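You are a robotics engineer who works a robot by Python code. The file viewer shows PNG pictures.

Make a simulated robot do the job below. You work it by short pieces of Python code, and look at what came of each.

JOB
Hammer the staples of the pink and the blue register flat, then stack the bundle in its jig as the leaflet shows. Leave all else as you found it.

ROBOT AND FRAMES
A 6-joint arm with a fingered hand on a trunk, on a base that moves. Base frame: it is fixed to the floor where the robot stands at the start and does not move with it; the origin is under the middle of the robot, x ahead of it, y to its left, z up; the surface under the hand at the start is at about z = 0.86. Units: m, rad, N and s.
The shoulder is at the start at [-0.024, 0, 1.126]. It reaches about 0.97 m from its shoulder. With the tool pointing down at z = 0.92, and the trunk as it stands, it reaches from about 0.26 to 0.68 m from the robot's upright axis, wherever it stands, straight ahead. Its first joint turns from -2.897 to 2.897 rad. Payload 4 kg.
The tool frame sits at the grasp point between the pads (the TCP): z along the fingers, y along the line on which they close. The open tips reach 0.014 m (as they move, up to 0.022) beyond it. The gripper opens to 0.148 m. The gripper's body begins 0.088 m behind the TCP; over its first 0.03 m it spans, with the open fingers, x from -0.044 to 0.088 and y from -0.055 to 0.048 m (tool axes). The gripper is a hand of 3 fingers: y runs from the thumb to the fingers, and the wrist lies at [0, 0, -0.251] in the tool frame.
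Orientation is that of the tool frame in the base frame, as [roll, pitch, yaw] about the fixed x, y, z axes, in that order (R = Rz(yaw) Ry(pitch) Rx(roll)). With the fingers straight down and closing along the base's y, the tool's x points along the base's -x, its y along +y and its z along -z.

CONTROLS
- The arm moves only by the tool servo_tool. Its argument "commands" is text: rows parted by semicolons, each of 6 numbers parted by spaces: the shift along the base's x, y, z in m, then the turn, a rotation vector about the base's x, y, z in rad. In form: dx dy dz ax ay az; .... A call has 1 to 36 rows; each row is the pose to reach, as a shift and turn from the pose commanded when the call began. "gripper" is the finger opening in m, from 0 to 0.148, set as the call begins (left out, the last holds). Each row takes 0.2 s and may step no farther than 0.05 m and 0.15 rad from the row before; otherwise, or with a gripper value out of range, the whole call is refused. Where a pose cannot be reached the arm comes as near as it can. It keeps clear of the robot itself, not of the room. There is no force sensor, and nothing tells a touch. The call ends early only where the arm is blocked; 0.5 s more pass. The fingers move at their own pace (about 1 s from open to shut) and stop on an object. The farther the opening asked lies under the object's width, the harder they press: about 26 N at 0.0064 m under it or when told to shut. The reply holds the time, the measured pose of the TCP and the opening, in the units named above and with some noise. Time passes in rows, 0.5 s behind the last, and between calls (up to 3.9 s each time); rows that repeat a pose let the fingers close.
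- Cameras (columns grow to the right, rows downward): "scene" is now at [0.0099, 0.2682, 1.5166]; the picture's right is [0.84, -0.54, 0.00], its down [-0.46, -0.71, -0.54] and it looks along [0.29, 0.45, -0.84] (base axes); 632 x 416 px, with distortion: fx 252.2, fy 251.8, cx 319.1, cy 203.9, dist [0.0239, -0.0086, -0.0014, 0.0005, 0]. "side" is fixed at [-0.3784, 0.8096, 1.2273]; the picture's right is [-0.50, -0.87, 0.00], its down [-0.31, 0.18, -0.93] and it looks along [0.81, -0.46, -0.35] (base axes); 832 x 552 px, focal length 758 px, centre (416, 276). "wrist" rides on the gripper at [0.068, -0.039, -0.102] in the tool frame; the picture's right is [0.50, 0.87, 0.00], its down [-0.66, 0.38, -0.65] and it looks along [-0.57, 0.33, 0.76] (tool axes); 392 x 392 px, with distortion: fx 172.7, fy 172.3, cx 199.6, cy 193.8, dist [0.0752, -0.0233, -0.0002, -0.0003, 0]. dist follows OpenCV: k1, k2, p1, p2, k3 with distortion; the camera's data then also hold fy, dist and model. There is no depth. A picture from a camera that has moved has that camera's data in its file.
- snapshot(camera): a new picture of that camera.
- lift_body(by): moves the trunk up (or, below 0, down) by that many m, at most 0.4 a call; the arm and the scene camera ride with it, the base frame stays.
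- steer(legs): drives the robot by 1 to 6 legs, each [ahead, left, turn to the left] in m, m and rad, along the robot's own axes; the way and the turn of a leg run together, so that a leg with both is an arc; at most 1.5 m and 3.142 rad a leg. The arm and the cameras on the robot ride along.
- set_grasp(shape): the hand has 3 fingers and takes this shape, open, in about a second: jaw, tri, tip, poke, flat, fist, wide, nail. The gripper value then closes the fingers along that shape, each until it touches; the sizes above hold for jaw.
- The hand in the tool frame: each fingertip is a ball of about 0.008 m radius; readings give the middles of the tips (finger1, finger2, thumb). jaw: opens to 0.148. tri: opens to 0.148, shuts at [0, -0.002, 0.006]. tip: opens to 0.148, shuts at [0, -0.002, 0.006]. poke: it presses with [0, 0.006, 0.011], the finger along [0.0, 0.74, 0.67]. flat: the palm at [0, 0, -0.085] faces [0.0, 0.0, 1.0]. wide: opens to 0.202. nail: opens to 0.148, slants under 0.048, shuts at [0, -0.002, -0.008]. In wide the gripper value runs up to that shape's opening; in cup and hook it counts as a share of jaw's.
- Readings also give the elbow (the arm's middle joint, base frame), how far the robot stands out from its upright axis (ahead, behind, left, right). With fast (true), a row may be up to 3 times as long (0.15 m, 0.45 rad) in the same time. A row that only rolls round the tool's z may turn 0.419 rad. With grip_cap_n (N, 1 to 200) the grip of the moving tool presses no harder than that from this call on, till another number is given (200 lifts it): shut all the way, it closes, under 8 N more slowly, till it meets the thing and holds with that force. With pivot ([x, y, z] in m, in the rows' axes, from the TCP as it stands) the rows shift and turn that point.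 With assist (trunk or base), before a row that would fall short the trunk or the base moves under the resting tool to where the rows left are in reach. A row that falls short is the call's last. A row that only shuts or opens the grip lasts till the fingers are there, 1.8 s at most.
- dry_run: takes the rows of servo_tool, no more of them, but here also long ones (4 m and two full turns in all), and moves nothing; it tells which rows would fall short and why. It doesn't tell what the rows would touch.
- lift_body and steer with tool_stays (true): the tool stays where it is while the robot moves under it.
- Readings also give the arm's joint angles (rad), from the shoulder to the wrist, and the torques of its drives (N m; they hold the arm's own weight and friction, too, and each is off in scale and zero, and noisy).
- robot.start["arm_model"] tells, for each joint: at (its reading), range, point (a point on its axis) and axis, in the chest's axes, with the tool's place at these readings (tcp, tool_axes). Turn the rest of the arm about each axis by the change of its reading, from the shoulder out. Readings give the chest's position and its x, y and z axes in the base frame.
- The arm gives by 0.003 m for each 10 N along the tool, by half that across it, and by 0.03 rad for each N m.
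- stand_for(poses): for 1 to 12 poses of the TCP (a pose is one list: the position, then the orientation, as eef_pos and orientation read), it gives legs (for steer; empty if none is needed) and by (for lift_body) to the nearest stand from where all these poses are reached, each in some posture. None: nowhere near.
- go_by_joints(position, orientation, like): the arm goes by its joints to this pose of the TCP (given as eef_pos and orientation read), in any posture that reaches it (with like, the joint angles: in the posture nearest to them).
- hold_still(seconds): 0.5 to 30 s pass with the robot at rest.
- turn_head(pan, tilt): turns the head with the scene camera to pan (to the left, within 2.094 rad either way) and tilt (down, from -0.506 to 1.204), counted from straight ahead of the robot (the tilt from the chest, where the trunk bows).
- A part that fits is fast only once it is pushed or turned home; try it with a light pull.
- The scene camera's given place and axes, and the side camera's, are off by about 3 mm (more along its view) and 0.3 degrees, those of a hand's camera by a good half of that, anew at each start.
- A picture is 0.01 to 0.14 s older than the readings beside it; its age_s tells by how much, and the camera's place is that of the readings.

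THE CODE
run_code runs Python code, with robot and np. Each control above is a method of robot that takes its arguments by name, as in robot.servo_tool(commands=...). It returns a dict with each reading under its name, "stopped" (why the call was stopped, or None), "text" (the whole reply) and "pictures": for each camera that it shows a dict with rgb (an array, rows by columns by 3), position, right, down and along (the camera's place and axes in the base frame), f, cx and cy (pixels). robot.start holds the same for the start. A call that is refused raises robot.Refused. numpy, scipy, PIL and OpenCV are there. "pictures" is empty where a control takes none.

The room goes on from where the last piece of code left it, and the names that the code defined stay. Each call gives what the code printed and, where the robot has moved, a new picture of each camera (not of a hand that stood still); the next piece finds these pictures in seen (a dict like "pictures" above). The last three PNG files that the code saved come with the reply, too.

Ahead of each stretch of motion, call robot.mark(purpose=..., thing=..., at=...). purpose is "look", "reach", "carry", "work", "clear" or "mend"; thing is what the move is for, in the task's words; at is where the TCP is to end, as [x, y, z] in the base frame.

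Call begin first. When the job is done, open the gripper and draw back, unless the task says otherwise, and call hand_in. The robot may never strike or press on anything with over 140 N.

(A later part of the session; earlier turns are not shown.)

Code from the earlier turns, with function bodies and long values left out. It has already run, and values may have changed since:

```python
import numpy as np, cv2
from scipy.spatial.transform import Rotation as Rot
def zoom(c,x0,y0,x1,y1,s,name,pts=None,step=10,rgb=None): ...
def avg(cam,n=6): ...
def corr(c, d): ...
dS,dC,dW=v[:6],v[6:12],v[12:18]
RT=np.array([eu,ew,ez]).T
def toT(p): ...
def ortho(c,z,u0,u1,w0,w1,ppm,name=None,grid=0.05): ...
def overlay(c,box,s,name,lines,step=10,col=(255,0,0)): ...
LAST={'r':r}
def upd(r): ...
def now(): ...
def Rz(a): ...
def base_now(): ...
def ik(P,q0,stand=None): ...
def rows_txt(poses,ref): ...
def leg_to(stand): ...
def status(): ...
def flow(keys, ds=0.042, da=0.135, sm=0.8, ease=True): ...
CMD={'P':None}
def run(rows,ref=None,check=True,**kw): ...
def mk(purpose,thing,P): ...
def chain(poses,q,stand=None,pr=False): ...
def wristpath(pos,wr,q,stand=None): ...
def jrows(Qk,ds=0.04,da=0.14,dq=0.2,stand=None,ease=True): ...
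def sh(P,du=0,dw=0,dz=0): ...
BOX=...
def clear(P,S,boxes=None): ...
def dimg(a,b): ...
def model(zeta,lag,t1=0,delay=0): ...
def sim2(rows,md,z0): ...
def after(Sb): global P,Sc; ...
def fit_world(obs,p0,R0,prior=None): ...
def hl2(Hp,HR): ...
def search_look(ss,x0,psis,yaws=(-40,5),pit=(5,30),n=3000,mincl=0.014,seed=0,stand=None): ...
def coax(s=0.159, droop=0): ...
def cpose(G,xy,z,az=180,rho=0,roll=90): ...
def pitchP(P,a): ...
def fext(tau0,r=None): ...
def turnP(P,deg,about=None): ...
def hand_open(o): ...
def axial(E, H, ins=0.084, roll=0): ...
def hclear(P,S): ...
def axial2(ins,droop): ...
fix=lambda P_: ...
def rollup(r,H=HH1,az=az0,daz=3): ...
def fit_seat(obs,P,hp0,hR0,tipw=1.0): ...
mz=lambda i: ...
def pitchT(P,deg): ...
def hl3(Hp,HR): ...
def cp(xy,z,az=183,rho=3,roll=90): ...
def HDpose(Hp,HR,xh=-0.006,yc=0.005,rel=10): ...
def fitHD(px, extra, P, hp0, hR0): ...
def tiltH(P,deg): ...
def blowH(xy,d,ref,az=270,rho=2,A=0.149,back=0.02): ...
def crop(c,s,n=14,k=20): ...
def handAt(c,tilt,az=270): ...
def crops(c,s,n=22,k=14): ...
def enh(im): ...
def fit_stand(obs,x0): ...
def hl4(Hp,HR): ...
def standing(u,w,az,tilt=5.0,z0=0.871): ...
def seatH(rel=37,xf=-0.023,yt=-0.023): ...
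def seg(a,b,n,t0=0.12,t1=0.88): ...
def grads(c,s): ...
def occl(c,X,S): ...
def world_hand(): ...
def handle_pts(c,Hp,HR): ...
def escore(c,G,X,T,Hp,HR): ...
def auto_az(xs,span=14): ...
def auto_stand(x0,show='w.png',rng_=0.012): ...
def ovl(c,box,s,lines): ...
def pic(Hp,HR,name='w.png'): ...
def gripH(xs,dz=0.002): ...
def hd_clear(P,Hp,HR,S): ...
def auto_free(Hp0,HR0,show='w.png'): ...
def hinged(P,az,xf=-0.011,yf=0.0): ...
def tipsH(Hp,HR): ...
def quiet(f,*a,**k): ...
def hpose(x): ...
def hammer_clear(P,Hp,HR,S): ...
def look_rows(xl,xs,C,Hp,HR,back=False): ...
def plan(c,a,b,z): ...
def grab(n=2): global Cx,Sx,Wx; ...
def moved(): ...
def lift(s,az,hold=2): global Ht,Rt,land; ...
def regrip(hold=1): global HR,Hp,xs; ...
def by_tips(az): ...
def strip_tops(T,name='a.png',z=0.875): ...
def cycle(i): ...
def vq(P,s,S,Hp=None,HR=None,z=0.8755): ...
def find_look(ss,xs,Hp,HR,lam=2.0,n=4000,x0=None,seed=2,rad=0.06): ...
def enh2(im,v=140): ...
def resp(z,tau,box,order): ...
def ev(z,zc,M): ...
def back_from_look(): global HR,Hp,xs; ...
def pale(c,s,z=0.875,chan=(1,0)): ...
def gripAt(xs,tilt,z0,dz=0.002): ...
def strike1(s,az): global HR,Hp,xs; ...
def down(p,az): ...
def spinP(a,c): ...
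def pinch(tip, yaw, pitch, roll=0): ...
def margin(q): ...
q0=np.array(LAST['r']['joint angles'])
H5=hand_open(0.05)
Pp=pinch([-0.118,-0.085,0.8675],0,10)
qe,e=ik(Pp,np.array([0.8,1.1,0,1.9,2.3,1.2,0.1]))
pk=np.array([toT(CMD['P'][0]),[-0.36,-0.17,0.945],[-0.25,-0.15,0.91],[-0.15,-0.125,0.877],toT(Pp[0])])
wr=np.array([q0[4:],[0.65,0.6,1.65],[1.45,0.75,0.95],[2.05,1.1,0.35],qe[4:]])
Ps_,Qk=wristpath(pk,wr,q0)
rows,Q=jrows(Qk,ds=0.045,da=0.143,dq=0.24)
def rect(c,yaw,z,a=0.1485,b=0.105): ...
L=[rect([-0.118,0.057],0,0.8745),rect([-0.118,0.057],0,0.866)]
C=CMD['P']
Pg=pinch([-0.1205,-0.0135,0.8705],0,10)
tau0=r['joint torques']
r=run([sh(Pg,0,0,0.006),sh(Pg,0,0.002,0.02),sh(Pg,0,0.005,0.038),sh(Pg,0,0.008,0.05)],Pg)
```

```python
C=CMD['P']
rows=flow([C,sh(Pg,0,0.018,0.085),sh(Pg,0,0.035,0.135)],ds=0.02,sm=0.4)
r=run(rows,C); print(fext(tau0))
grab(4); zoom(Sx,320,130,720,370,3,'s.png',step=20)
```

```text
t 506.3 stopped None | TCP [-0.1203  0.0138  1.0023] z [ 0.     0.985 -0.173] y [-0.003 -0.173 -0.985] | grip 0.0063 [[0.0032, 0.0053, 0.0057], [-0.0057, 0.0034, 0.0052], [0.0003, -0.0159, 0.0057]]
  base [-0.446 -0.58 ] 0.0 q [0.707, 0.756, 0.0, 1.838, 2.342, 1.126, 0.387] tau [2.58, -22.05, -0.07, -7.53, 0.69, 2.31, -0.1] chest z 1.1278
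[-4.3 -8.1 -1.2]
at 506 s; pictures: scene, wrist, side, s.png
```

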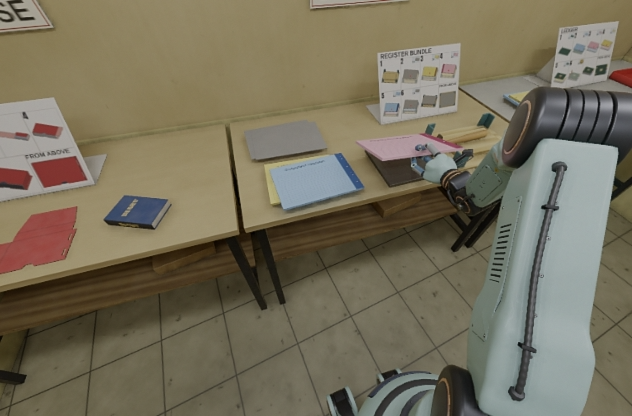

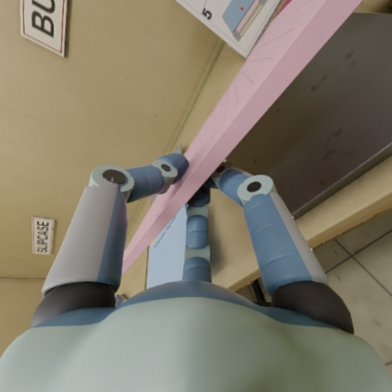

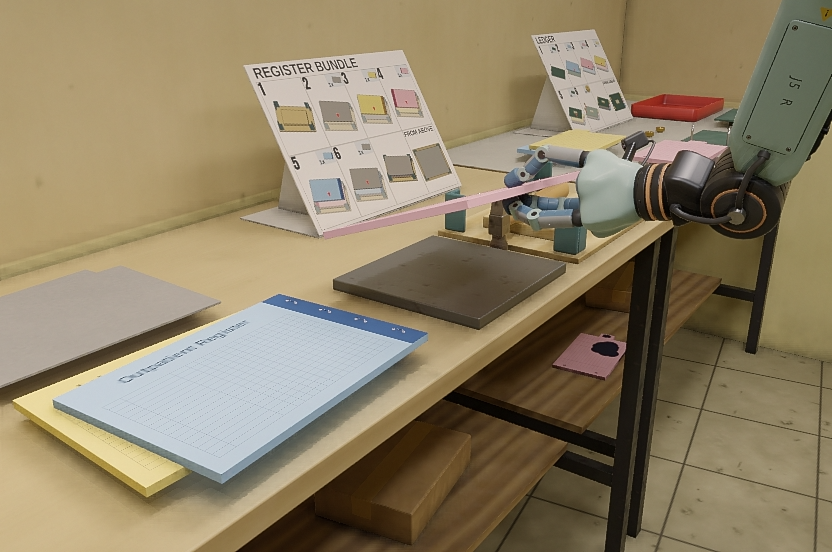

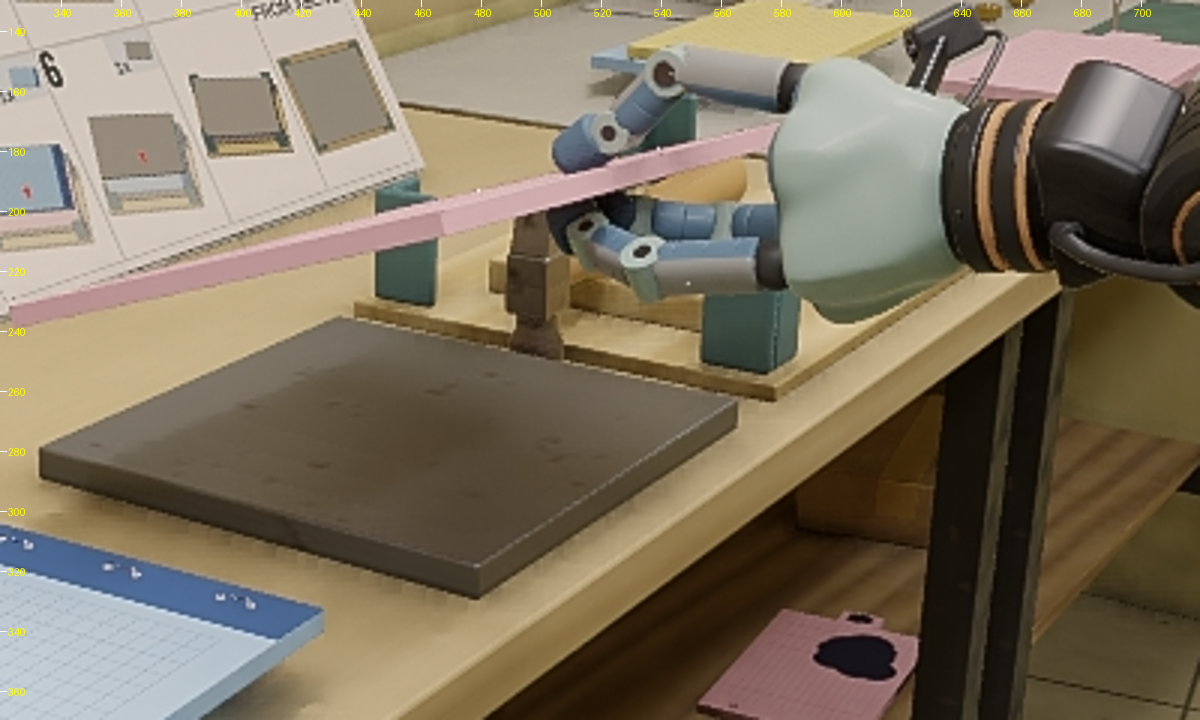

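```python
CO=np.array([[-1,-1],[1,-1],[1,1],[-1,1]])*np.array([0.1485,0.105])   # near-left, near-right, far-right, far-left
def sheet_pts(Sp,SR,z=0): return Sp+np.c_[CO,np.full(4,z)]@SR.T
def sl(Sp,SR,t=0.008):
    T=[toT(p) for p in sheet_pts(Sp,SR)]; B=[toT(p) for p in sheet_pts(Sp,SR,-t)]
    return [T+T[:1],B+B[:1]]
def held(P,delta,depth=0.034,t=0.008):
    # sheet frame: x right, y away from the hand, z up out of the face; origin at the top face's centre
    R0=np.array([P[1][:,0],P[1][:,2],-P[1][:,1]]).T; SR=R0@Rot.from_rotvec([-np.radians(delta),0,0]).as_matrix()
    c=P[0]+P[1]@np.array([0,-0.005,0.0055]); return c+SR@np.array([0,0.105-depth,t/2]),SR
P=now(); Sp,SR=held(P,10); print(np.linalg.det(SR))
overlay(Sx,(310,150,610,260),4,'s.png',sl(Sp,SR),step=10); overlay(Cx,(345,120,475,175),9,'c.png',sl(Sp,SR)); overlay(Wx,(90,0,392,310),3,'w.png',sl(Sp,SR),step=20)
```

```text
0.9999999999999997
at 506 s; pictures: s.png, c.png, w.png
```

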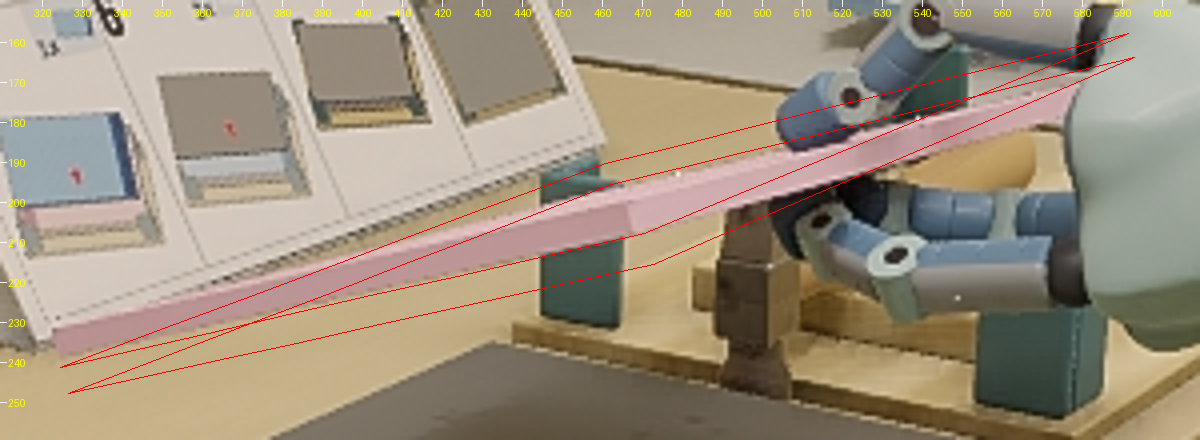

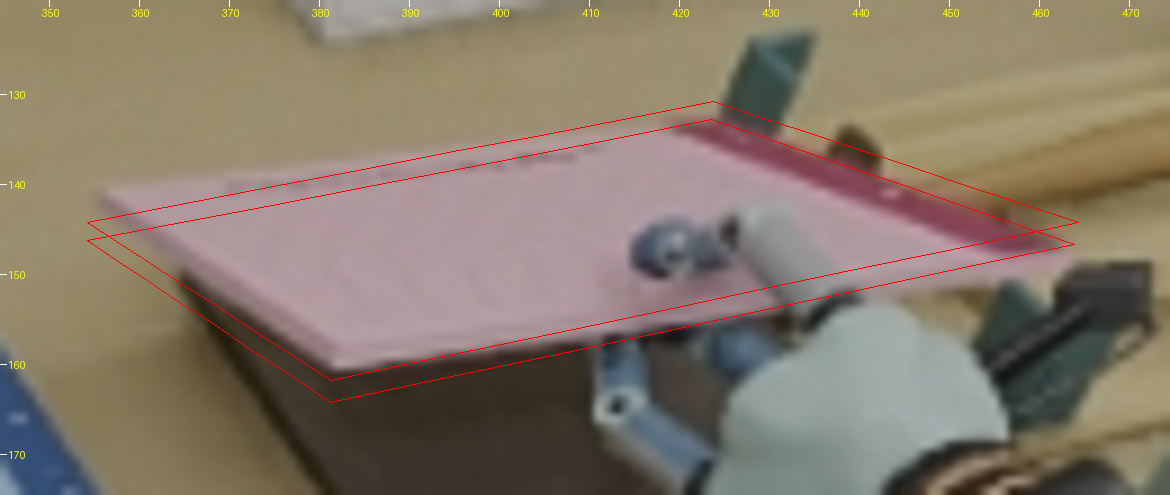

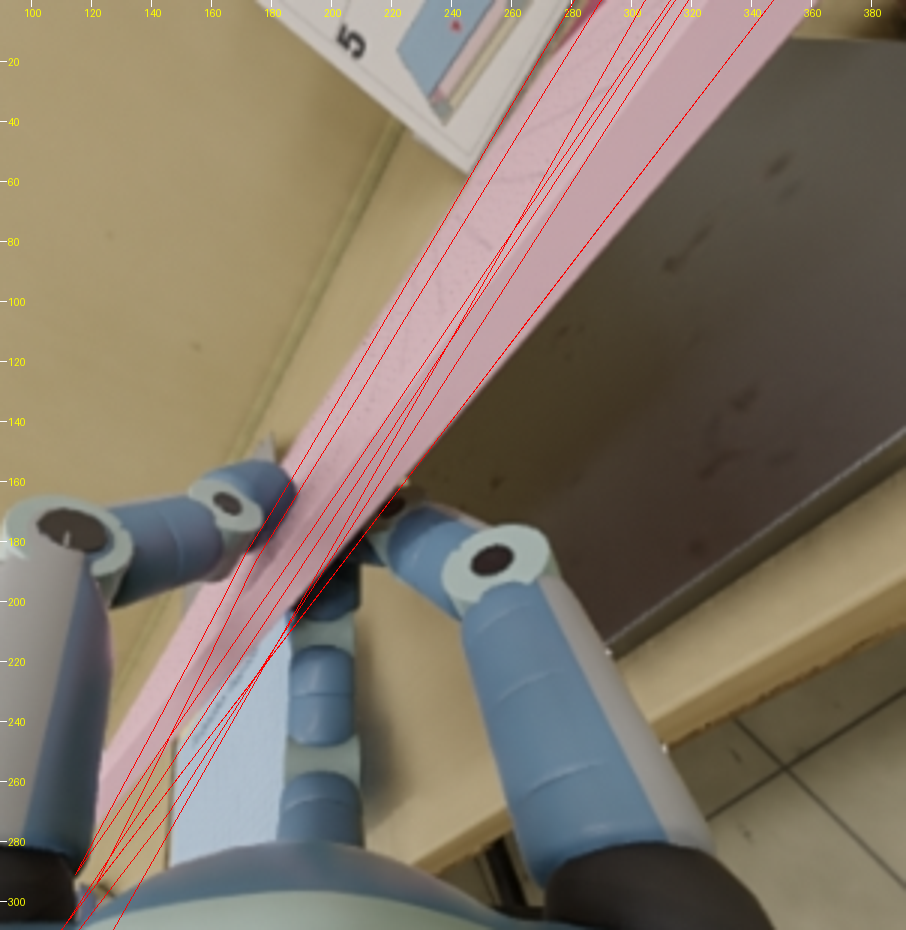

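```python
def co(i,z=0): return (CO[i][0],CO[i][1],z)
obs=[(Sx,co(3),(323,231.5),1),(Sx,co(0),(466,200),1),(Sx,co(0,-.008),(468,208),1),(Cx,co(3),(355,140.5),2),(Cx,co(0),(382,158.5),2),(Cx,co(1),(462,147.3),2),(Cx,co(2),(422.5,132.5),2)]
Sp,SR,res=fit_world(obs,Sp,SR); print(toT(Sp).round(4),(RT.T@SR).round(3),res)
def seat_report(Sp,SR):
    P=now(); R0=np.array([P[1][:,0],P[1][:,2],-P[1][:,1]]).T
    print('rel rot (pitch,roll,yaw)',np.degrees(Rot.from_matrix(R0.T@SR).as_rotvec()).round(1),'tips in sheet',[(SR.T@(P[0]+P[1]@np.array(t)-Sp)).round(4) for t in LAST['r']['fingertips']])
    return P[1].T@(Sp-P[0]),P[1].T@SR
sp_,sR_=seat_report(Sp,SR)
```

```text
[-0.1159  0.0967  0.9826] [[ 0.997 -0.012  0.075]
 [-0.013  0.946  0.323]
 [-0.075 -0.323  0.943]] [-3.1  0.2  0.3  0.2  0.1 -0.  -0.5  0.5  1.1  0.1  1.8  0.2  0.9  0.6]
rel rot (pitch,roll,yaw) [-8.9  4.2  0.4] tips in sheet [array([-0.0013, -0.0783, -0.0126]), array([-0.0103, -0.079 , -0.0114]), array([-0.0057, -0.0815,  0.0081])]
at 506 s; pictures: none, as the robot has not moved
```

```python
def sheet_clear(P,sp,sR,boxes,t=0.008):
    Sp=P[0]+P[1]@sp; SR=P[1]@sR
    g=np.array([[x,y,-t] for x in np.linspace(-.1485,.1485,13) for y in np.linspace(-.105,.105,9)])
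    return clear((Sp,SR),np.c_[g,np.zeros(len(g))],boxes)
BOX.pop('pink',None)
RL=-4.2
P_=pinch([0,0,1],0,10,RL); print((RT.T@P_[1]@sR_).round(3))
S2=(-0.70,-0.24,0.0)
b=toT(base_now()[0]); Cs=sh(CMD['P'],S2[0]-b[0],S2[1]-b[1],0); print(toT(Cs[0]))
keysQ=[Cs,pinch([-0.43,0.31,1.03],30,16,RL),pinch([-0.55,0.24,1.05],75,26,RL),pinch([-0.68,0.17,1.05],125,33,RL),pinch([-0.775,0.135,1.03],168,35,RL),pinch([-0.795,0.125,0.995],180,34,RL)]
rowsQ=flow(keysQ,ds=0.035,da=0.12,sm=1.0)
Q,e=chain(rowsQ,np.array(LAST['r']['joint angles']),S2); print(len(rowsQ),e,np.array([margin(q) for q in Q]).min(0).round(2),np.abs(np.diff(Q,axis=0)).max(0).round(2),Q[-1].round(2))
print([sheet_clear(p,sp_,sR_,BOX)[0][:2] for p in rowsQ[::2]])
for P_ in (pinch([-0.795,0.125,0.95],180,31,RL),pinch([-0.795,0.125,0.874],180,27),pinch([-0.795,0.18,0.874],180,28),pinch([-0.795,0.19,0.95],180,35)):
    q,e=ik(P_,Q[-1],S2); print(q.round(2),round(e,4),clear(P_,hand_open(0.02)))
```

```text
[[ 1.    -0.001 -0.   ]
 [ 0.001  0.946  0.324]
 [ 0.    -0.324  0.946]]
[-0.37472443  0.35575421  1.00242901]
28 2.8357236420486137e-07 [2.04 1.28 0.74 0.61 0.13 2.36] [0.06 0.03 0.   0.04 0.16 0.05 0.05] [-0.16  0.78  0.    1.34  0.13  1.86  0.07]
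[(0.0633, 'grey'), (0.0665, 'grey'), (0.0712, 'grey'), (0.0682, 'grey'), (0.0665, 'grey'), (0.0655, 'grey'), (0.0723, 'grey'), (0.0812, 'ltab'), (0.0766, 'ltab'), (0.0728, 'ltab'), (0.059, 'diary'), (0.0355, 'diary'), (0.0309, 'diary'), (0.0234, 'ltab')]
[-0.16  0.89  0.    1.3   0.13  1.84  0.06] 0.0 [(0.0779, 'ltab', 6), (0.0873, 'table', 9)]
[-0.15  1.09  0.    1.18  0.13  1.83  0.12] 0.0 [(0.0025, 'ltab', 0), (0.0219, 'table', 9)]
[-0.14  1.23  0.    0.84  0.13  2.01  0.14] 0.0061 [(0.0026, 'ltab', 0), (0.0224, 'table', 9)]
[-0.15  1.02  0.    0.96  0.12  1.98  0.15] 0.0 [(0.0793, 'ltab', 0), (0.0927, 'table', 9)]
at 506 s; pictures: none, as the robot has not moved
```

```python
S2=(-0.70,-0.228,0.0)
mk('carry','pink register, turned spine left, to a free place',keysQ[-1])
C0=CMD['P']; P0=now(); b0,h0=base_now()
def steer_to(st):
    C0=CMD['P']; b0,h0=base_now()
    r=upd(robot.steer(legs=[leg_to(st)])); CMD['P']=now(); status()
    if r['stopped']: print(r['text']); raise RuntimeError('steer stopped')
steer_to(S2)
t=np.array(LAST['r']['fingertips']); assert t[0,1]-t[2,1]>0.016
keysQ[0]=CMD['P']; rowsQ=flow(keysQ,ds=0.035,da=0.125,sm=1.0); print(len(rowsQ),min(sheet_clear(p,sp_,sR_,BOX)[0] for p in rowsQ))
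r=run(rowsQ,CMD['P'])
grab(4); P=now(); Sp=P[0]+P[1]@sp_; SR=P[1]@sR_
overlay(Cx,(170,130,470,400),4,'c.png',sl(Sp,SR),step=20)
```

```text
t 509.2 stopped None | TCP [-0.3625  0.3654  1.0012] z [ 0.01   0.985 -0.17 ] y [-0.005 -0.17  -0.985] | grip 0.0063 [[0.0032, 0.0053, 0.0057], [-0.0057, 0.0034, 0.0052], [0.0003, -0.0159, 0.0057]]
  base [-0.692 -0.225] -0.009 q [0.705, 0.756, 0.0, 1.838, 2.342, 1.127, 0.386] tau [1.95, -22.95, -0.15, -7.33, 0.62, 2.31, -0.04] chest z 1.128
27 (0.0176, 'ltab', 35)
t 515.6 stopped None | TCP [-0.7944  0.1323  0.9942] z [-0.006 -0.83  -0.558] y [-0.076  0.557 -0.827] | grip 0.0063 [[0.0032, 0.0053, 0.0057], [-0.0057, 0.0034, 0.0052], [-0.0003, -0.0161, 0.0059]]
  base [-0.693 -0.227] -0.008 q [-0.182, 0.747, 0.0, 1.412, 0.138, 1.819, 0.075] tau [0.02, -22.13, -0.11, -5.76, 0.21, 2.01, -0.02] chest z 1.1289
at 516 s; pictures: scene, wrist, side, c.png
```

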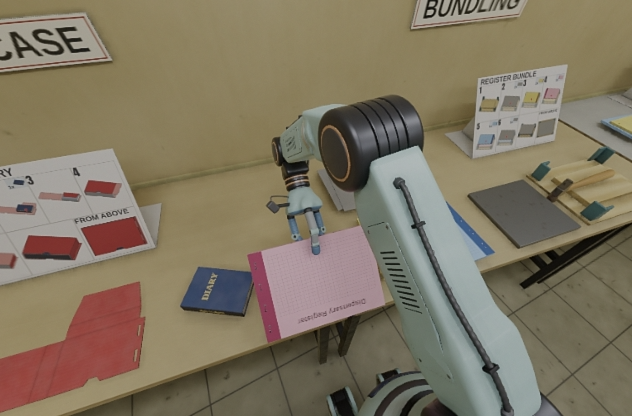

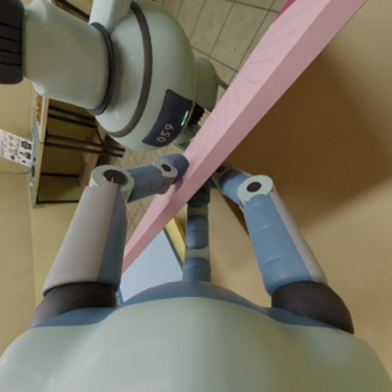

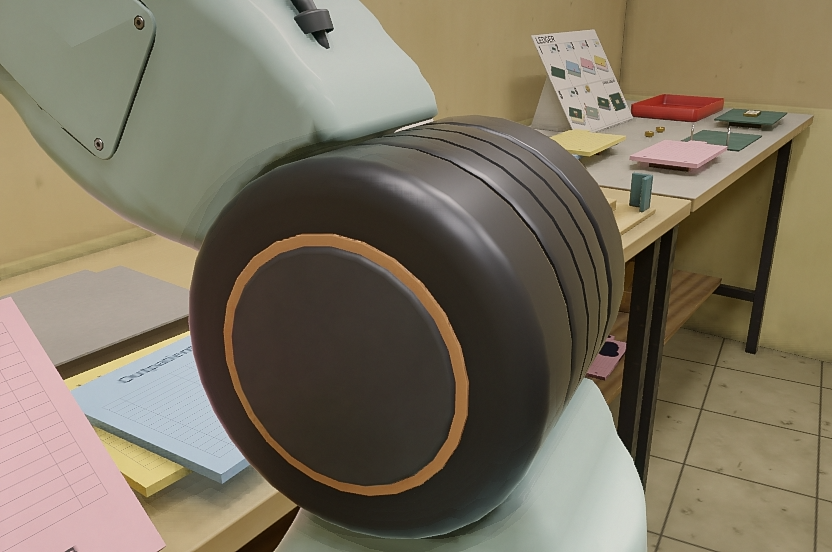

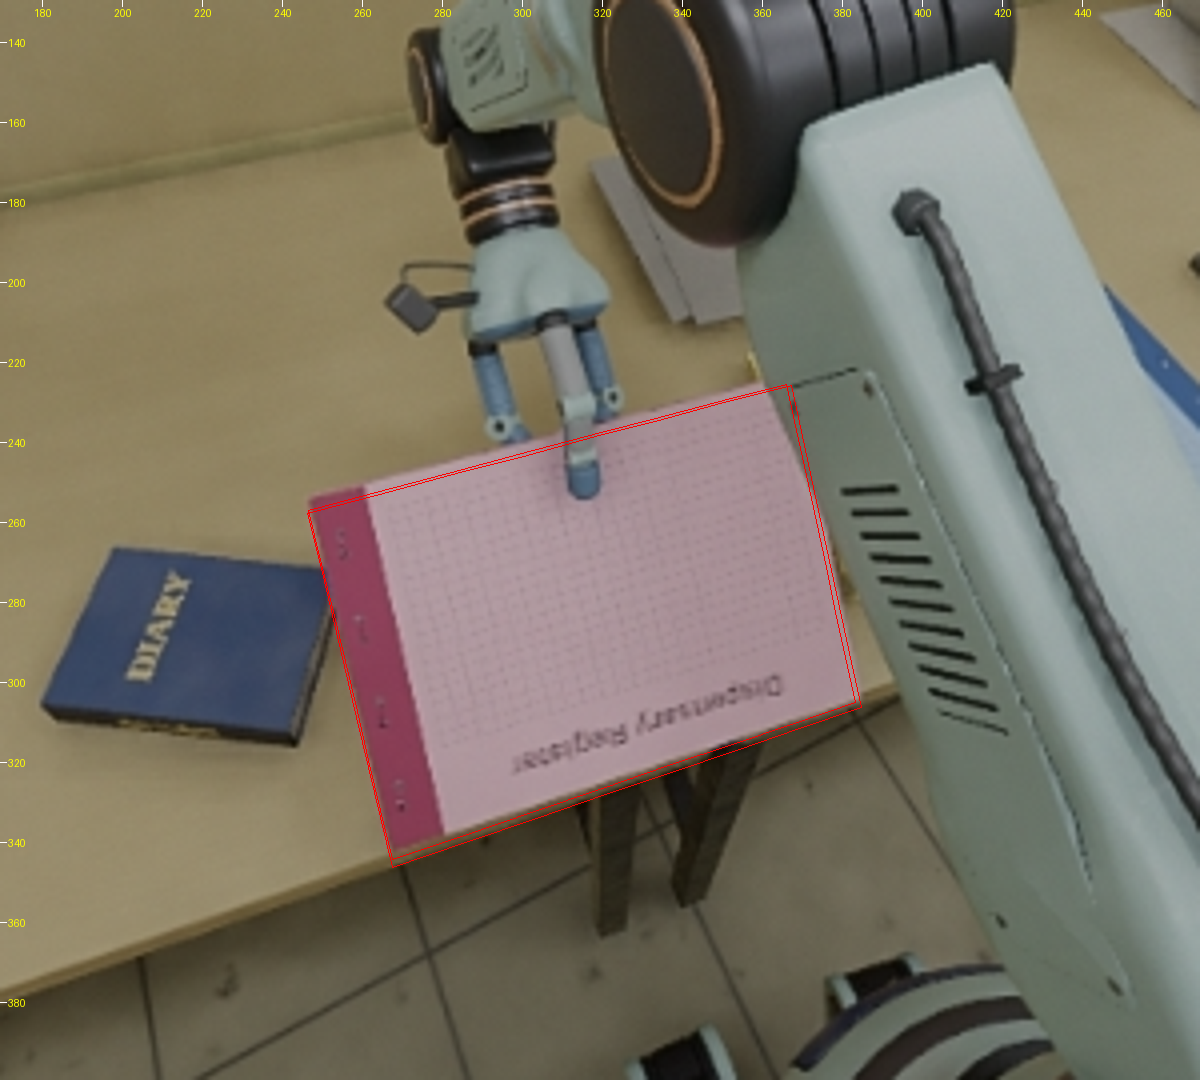

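```python
C=CMD['P']
keys_=[C,pinch([-0.795,0.113,0.955],180,29,RL),pinch([-0.795,0.116,0.915],180,27,RL*.7),pinch([-0.795,0.123,0.877],180,27,RL*.3)]
rows=flow(keys_,ds=0.018,da=0.06,sm=0.5); tau0=LAST['r']['joint torques']
r=run(rows,C); print(fext(tau0))
grab(4); ortho(Cx,0.864,-1.05,-0.55,-0.12,0.25,2000,'o.png')
```

```text
t 517.6 stopped None | TCP [-0.7953  0.1304  0.8762] z [ 0.    -0.895 -0.446] y [-0.02   0.446 -0.895] | grip 0.0077 [[0.0041, 0.005, 0.0059], [-0.0054, 0.005, 0.0061], [0.0001, -0.013, 0.004]]
  base [-0.693 -0.227] -0.008 q [-0.176, 1.054, 0.0, 1.262, 0.138, 1.792, 0.105] tau [-0.43, -22.45, -0.19, -5.73, 0.31, 0.63, -0.02] chest z 1.1289
[ 1.4 -1.6  1.6]
at 518 s; pictures: scene, wrist, side, o.png
```

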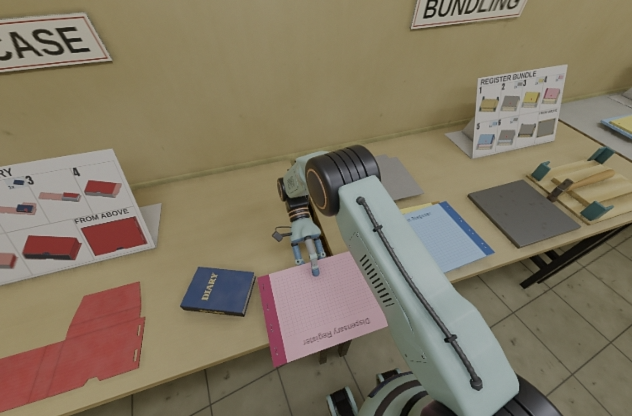

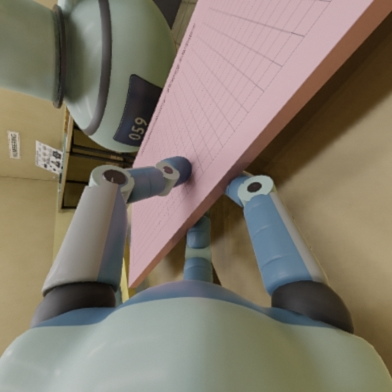

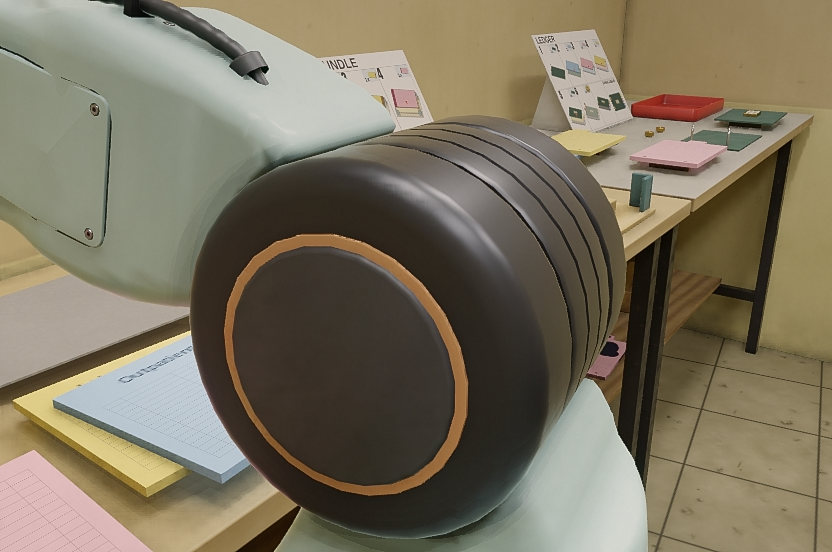

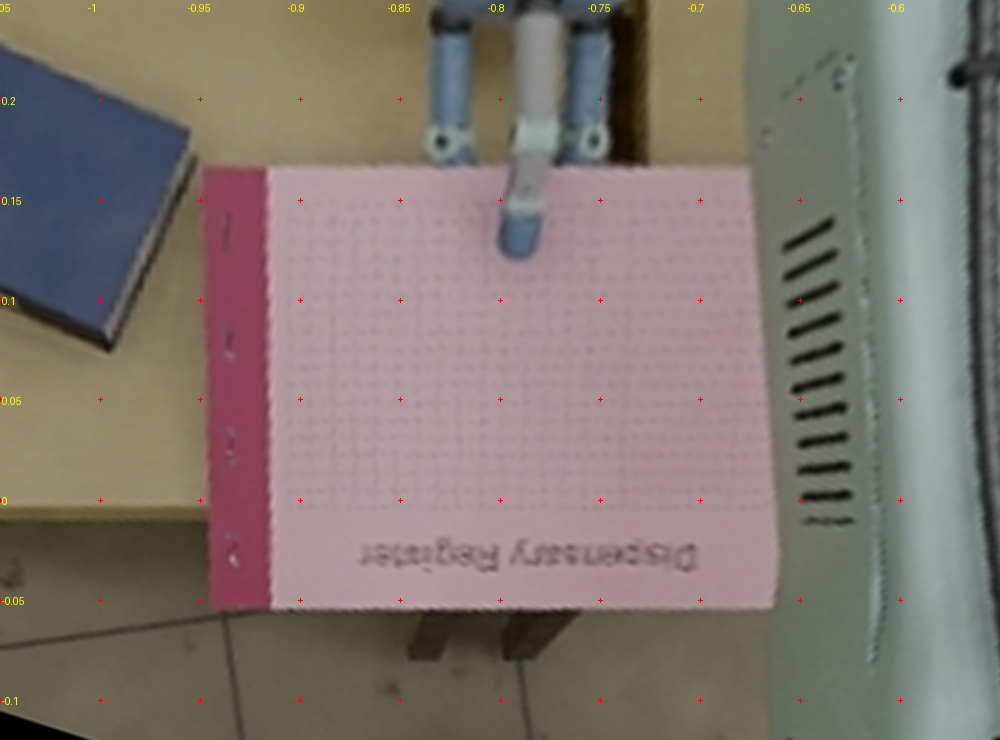

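```python
import inspect
names=[k for k,v in globals().items() if callable(v) and getattr(v,'__module__',None) in (None,'__main__',globals().get('__name__'))]
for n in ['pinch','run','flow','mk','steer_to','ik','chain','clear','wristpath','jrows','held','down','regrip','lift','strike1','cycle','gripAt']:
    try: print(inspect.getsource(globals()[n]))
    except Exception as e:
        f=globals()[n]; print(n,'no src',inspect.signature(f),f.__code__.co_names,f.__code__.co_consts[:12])
grab(2)
from PIL import Image
Image.fromarray(Cx['rgb'].astype(np.uint8)).resize((1264,832)).save('c.png')
Image.fromarray(Wx['rgb'].astype(np.uint8)).resize((784,784)).save('w.png')
status()
```

```text
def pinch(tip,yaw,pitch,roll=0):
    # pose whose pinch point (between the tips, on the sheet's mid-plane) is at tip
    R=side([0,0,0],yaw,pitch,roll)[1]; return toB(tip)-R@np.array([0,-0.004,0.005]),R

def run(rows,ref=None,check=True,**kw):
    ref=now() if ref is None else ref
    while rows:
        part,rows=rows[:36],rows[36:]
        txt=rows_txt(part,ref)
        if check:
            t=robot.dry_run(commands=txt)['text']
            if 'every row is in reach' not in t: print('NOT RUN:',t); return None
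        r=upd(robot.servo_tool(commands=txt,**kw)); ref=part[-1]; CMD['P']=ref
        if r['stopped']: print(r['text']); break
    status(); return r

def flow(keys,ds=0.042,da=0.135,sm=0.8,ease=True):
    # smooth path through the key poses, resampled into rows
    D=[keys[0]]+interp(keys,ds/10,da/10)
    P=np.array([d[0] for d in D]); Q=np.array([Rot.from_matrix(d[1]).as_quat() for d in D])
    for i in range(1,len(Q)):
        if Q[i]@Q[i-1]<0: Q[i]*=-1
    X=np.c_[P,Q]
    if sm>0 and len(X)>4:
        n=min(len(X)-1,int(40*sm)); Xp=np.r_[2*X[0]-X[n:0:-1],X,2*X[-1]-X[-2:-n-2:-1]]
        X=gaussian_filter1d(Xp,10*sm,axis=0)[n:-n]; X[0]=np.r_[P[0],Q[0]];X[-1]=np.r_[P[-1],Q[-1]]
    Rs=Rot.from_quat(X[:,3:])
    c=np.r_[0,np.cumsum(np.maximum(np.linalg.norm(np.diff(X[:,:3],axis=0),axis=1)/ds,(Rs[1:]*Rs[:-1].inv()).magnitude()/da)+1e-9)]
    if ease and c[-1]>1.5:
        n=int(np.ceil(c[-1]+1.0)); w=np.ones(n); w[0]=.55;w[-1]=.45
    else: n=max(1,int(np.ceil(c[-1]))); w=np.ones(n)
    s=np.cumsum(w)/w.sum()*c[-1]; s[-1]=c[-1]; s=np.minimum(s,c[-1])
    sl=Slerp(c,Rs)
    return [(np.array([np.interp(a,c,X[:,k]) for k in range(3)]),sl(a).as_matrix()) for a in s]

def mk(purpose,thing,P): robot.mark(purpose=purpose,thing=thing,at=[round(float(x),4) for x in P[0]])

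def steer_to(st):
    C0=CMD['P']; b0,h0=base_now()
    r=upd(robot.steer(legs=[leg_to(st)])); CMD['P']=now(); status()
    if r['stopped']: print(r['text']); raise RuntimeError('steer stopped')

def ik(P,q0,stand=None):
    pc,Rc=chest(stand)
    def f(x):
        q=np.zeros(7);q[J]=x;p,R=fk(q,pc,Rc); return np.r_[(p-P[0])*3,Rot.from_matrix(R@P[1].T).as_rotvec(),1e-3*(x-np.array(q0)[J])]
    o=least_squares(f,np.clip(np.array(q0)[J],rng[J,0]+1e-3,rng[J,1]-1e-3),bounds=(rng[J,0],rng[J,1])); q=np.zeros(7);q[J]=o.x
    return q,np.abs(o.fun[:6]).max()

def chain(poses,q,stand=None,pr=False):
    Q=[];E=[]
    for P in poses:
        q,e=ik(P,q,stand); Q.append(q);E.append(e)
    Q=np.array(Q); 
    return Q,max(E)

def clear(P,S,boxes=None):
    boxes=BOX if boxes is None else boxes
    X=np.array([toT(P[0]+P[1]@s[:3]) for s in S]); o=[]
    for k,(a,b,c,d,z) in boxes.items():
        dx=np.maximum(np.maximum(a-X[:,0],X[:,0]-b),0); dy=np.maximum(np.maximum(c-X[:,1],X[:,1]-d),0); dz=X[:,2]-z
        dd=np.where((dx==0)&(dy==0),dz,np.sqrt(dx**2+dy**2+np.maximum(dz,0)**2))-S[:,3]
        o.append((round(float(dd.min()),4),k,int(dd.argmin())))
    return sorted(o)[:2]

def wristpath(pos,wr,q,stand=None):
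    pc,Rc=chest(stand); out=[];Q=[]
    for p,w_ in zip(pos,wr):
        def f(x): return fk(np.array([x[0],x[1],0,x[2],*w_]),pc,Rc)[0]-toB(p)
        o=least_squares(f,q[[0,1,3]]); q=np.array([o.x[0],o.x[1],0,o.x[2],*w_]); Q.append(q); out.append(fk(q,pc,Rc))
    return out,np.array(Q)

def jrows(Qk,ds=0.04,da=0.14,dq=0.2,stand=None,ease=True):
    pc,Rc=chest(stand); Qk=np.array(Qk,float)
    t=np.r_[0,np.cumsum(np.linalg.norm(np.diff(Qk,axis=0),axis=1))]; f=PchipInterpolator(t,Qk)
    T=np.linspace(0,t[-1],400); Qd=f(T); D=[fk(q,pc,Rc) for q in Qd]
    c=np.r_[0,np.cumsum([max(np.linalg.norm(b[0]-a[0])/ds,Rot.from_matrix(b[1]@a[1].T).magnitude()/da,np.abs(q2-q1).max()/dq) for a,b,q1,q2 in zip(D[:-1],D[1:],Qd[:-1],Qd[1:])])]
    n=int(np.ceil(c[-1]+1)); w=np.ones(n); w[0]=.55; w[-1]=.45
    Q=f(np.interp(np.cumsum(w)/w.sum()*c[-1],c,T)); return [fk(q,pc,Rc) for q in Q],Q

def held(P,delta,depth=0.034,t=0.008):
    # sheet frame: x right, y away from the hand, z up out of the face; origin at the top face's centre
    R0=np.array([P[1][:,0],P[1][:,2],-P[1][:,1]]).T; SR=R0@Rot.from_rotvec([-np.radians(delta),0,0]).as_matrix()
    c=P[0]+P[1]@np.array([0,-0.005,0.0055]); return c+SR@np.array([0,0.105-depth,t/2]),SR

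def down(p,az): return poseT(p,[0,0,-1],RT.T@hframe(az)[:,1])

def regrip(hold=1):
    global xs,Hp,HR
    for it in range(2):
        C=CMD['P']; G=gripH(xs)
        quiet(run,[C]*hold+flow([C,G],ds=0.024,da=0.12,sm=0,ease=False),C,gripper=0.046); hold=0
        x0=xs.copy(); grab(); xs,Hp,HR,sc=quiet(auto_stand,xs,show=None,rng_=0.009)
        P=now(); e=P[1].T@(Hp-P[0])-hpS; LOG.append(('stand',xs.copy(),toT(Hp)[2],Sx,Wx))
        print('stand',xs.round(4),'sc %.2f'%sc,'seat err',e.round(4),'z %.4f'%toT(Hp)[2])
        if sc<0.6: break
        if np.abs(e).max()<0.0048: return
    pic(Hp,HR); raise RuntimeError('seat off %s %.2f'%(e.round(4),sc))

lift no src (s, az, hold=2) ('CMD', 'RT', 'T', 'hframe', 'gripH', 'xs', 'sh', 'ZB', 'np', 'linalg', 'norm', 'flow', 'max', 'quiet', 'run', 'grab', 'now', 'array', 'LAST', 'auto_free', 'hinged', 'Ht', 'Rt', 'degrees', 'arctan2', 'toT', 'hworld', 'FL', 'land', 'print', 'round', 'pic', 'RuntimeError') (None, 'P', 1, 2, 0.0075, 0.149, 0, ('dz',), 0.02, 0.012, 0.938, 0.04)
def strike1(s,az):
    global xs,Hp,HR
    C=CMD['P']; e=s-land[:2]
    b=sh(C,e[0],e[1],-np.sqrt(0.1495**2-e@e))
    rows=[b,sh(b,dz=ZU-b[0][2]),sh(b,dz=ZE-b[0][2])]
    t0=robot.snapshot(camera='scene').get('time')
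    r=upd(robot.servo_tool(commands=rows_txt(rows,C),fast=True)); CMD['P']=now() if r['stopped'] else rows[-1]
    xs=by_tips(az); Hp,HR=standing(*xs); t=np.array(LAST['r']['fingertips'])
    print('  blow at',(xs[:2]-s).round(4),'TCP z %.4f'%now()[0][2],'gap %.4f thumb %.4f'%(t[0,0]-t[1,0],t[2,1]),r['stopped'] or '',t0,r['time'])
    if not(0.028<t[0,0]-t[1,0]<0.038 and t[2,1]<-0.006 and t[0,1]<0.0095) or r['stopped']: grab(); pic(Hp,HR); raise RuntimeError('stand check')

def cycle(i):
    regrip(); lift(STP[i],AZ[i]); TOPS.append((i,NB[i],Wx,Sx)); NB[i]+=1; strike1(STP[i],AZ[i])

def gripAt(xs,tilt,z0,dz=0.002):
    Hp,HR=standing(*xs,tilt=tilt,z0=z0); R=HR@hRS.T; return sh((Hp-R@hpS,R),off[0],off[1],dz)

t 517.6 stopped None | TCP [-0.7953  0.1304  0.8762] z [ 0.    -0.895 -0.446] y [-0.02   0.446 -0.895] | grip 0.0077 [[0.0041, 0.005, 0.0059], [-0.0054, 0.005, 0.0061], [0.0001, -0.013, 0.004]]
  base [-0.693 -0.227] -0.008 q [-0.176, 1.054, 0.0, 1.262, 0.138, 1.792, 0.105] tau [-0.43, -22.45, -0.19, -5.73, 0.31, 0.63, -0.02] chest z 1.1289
at 518 s; pictures: c.png, w.png
```

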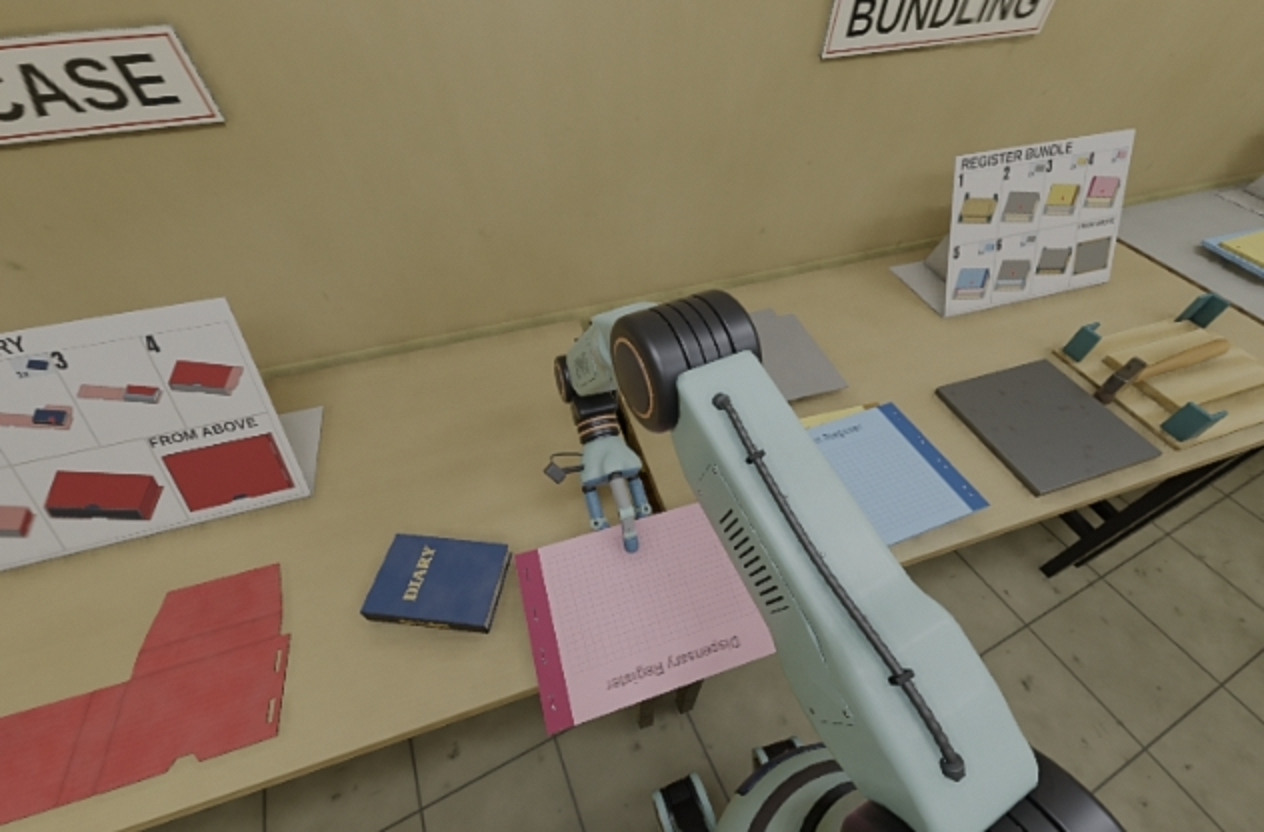

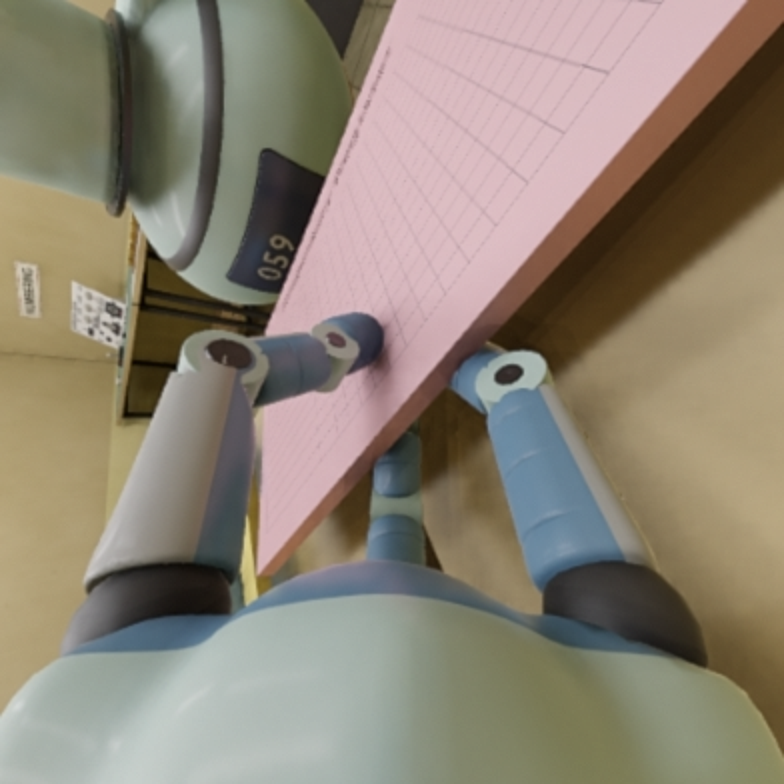

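```python
C=CMD['P']; q=np.array(LAST['r']['joint_angles'] if 'joint_angles' in LAST['r'] else [-0.176,1.054,0,1.262,0.138,1.792,0.105])
print(LAST['r'].keys())
for o in (0.0077,0.016,0.02,0.025):
    print(o,clear(now(),hand_open(o)))
```

```text
dict_keys(['stopped', 'text', 'time', 'eef_pos', 'orientation', 'gripper_width', 'shape', 'fingertips', 'joint angles', 'joint torques', 'elbow', "joints allow a turn about the tool's z of", 'trunk travel left (down, up)', 'robot x, y, heading', 'stands out', 'chest position', 'chest axes', 'head pan, tilt', 'pictures'])
0.0077 [(0.0066, 'ltab', 9), (0.0256, 'table', 9)]
0.016 [(0.006, 'ltab', 9), (0.0244, 'table', 9)]
0.02 [(0.0057, 'ltab', 6), (0.0238, 'table', 9)]
0.025 [(0.0045, 'ltab', 6), (0.0231, 'table', 9)]
at 518 s; pictures: none, as the robot has not moved
```

```python
C=CMD['P']; q=np.array(LAST['r']['joint angles'])
keys=[C,pinch([-0.795,0.150,0.8755],180,29,-1.3),pinch([-0.795,0.178,0.876],180,32,-1.3)]
rows=flow(keys,ds=0.03,sm=0.3)
Q,e=chain(rows,q); print(len(rows),e,Q[-1].round(3),[clear(P,hand_open(0.022))[0] for P in rows])
mk('clear','pink register',rows[-1])
run([C]+rows,C,gripper=0.022); grab(2)
Image.fromarray(Cx['rgb'].astype(np.uint8)).resize((1264,832)).save('c.png')
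Image.fromarray(Wx['rgb'].astype(np.uint8)).resize((784,784)).save('w.png')
```

```text
3 2.813463691186957e-07 [-0.166  1.121  0.     1.033  0.124  1.859  0.114] [(0.004, 'ltab', 6), (0.0038, 'ltab', 6), (0.0042, 'ltab', 6)]
t 519.5 stopped None | TCP [-0.794   0.1852  0.8767] z [ 0.003 -0.85  -0.526] y [-0.022  0.526 -0.85 ] | grip 0.0225 [[0.0167, 0.009, 0.006], [-0.017, 0.0089, 0.0054], [0.0003, -0.0187, 0.0053]]
  base [-0.693 -0.227] -0.008 q [-0.166, 1.122, 0.0, 1.023, 0.122, 1.869, 0.115] tau [-0.71, -23.44, 0.02, -5.76, 0.0, 0.82, -0.01] chest z 1.1289
at 520 s; pictures: scene, wrist, side, c.png, w.png
```

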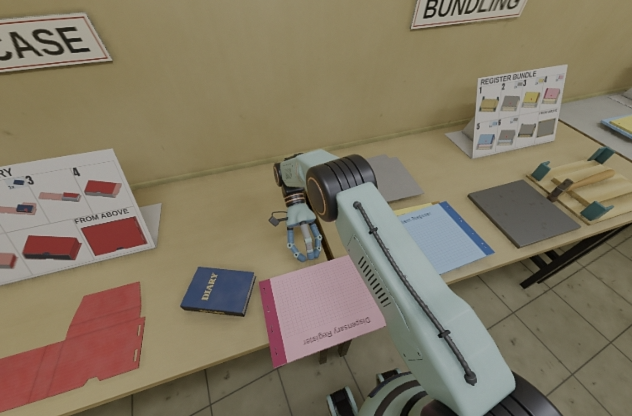

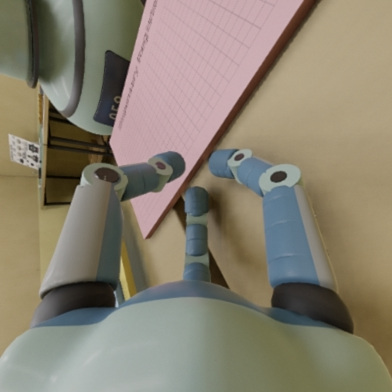

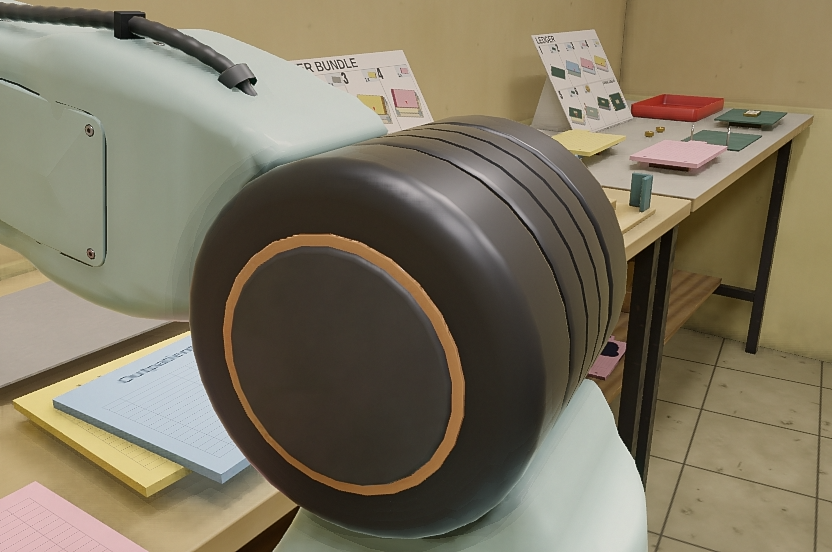

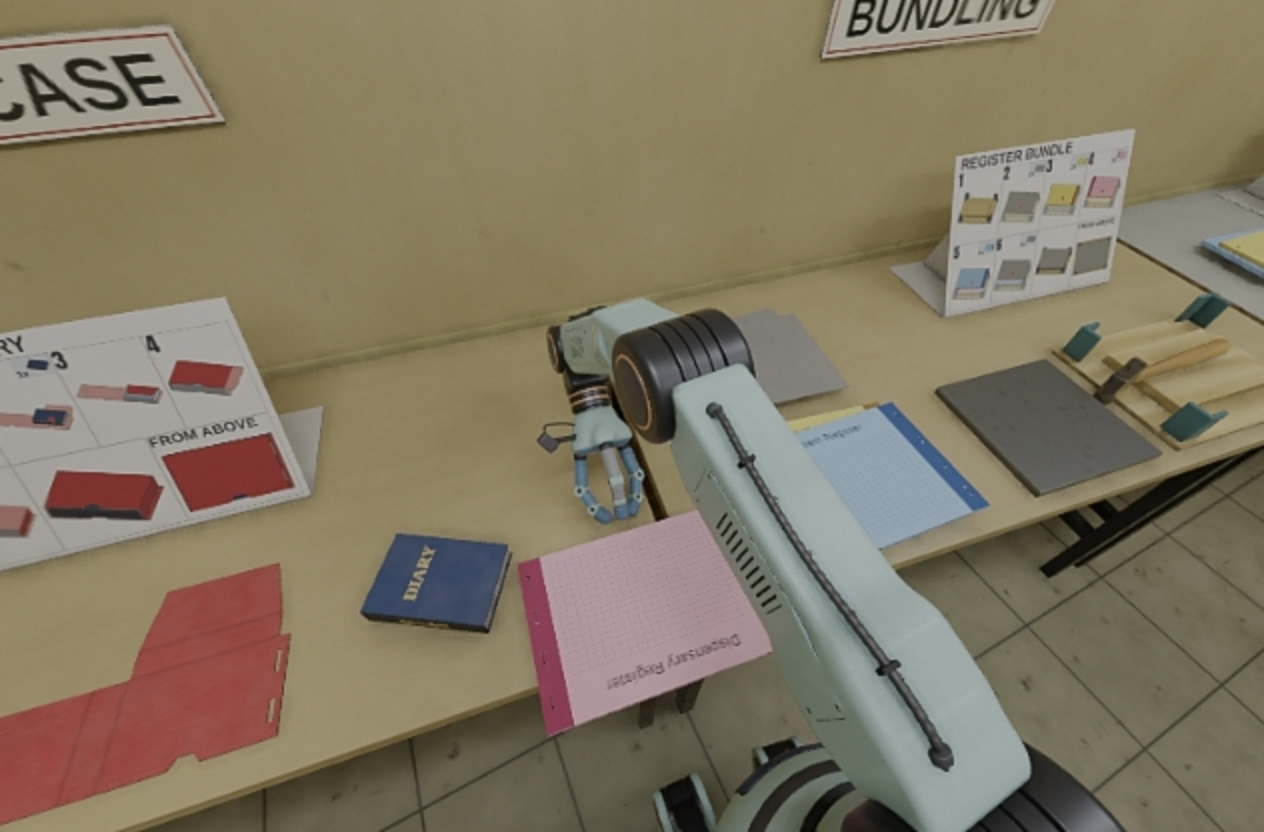

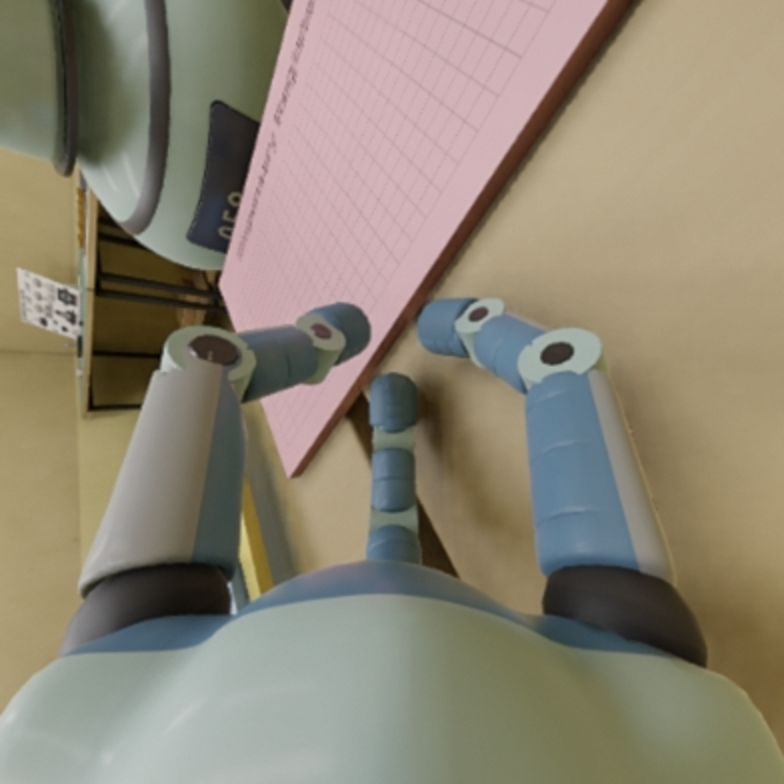

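```python
Cx=corr(avg('scene',4),dC)
ortho(Cx,0.858,-1.05,-0.55,-0.12,0.25,2400,'o1.png')
ortho(Cx,0.886,-0.65,-0.1,-0.05,0.3,2200,'o2.png')
```

```text
at 520 s; pictures: o1.png, o2.png
```

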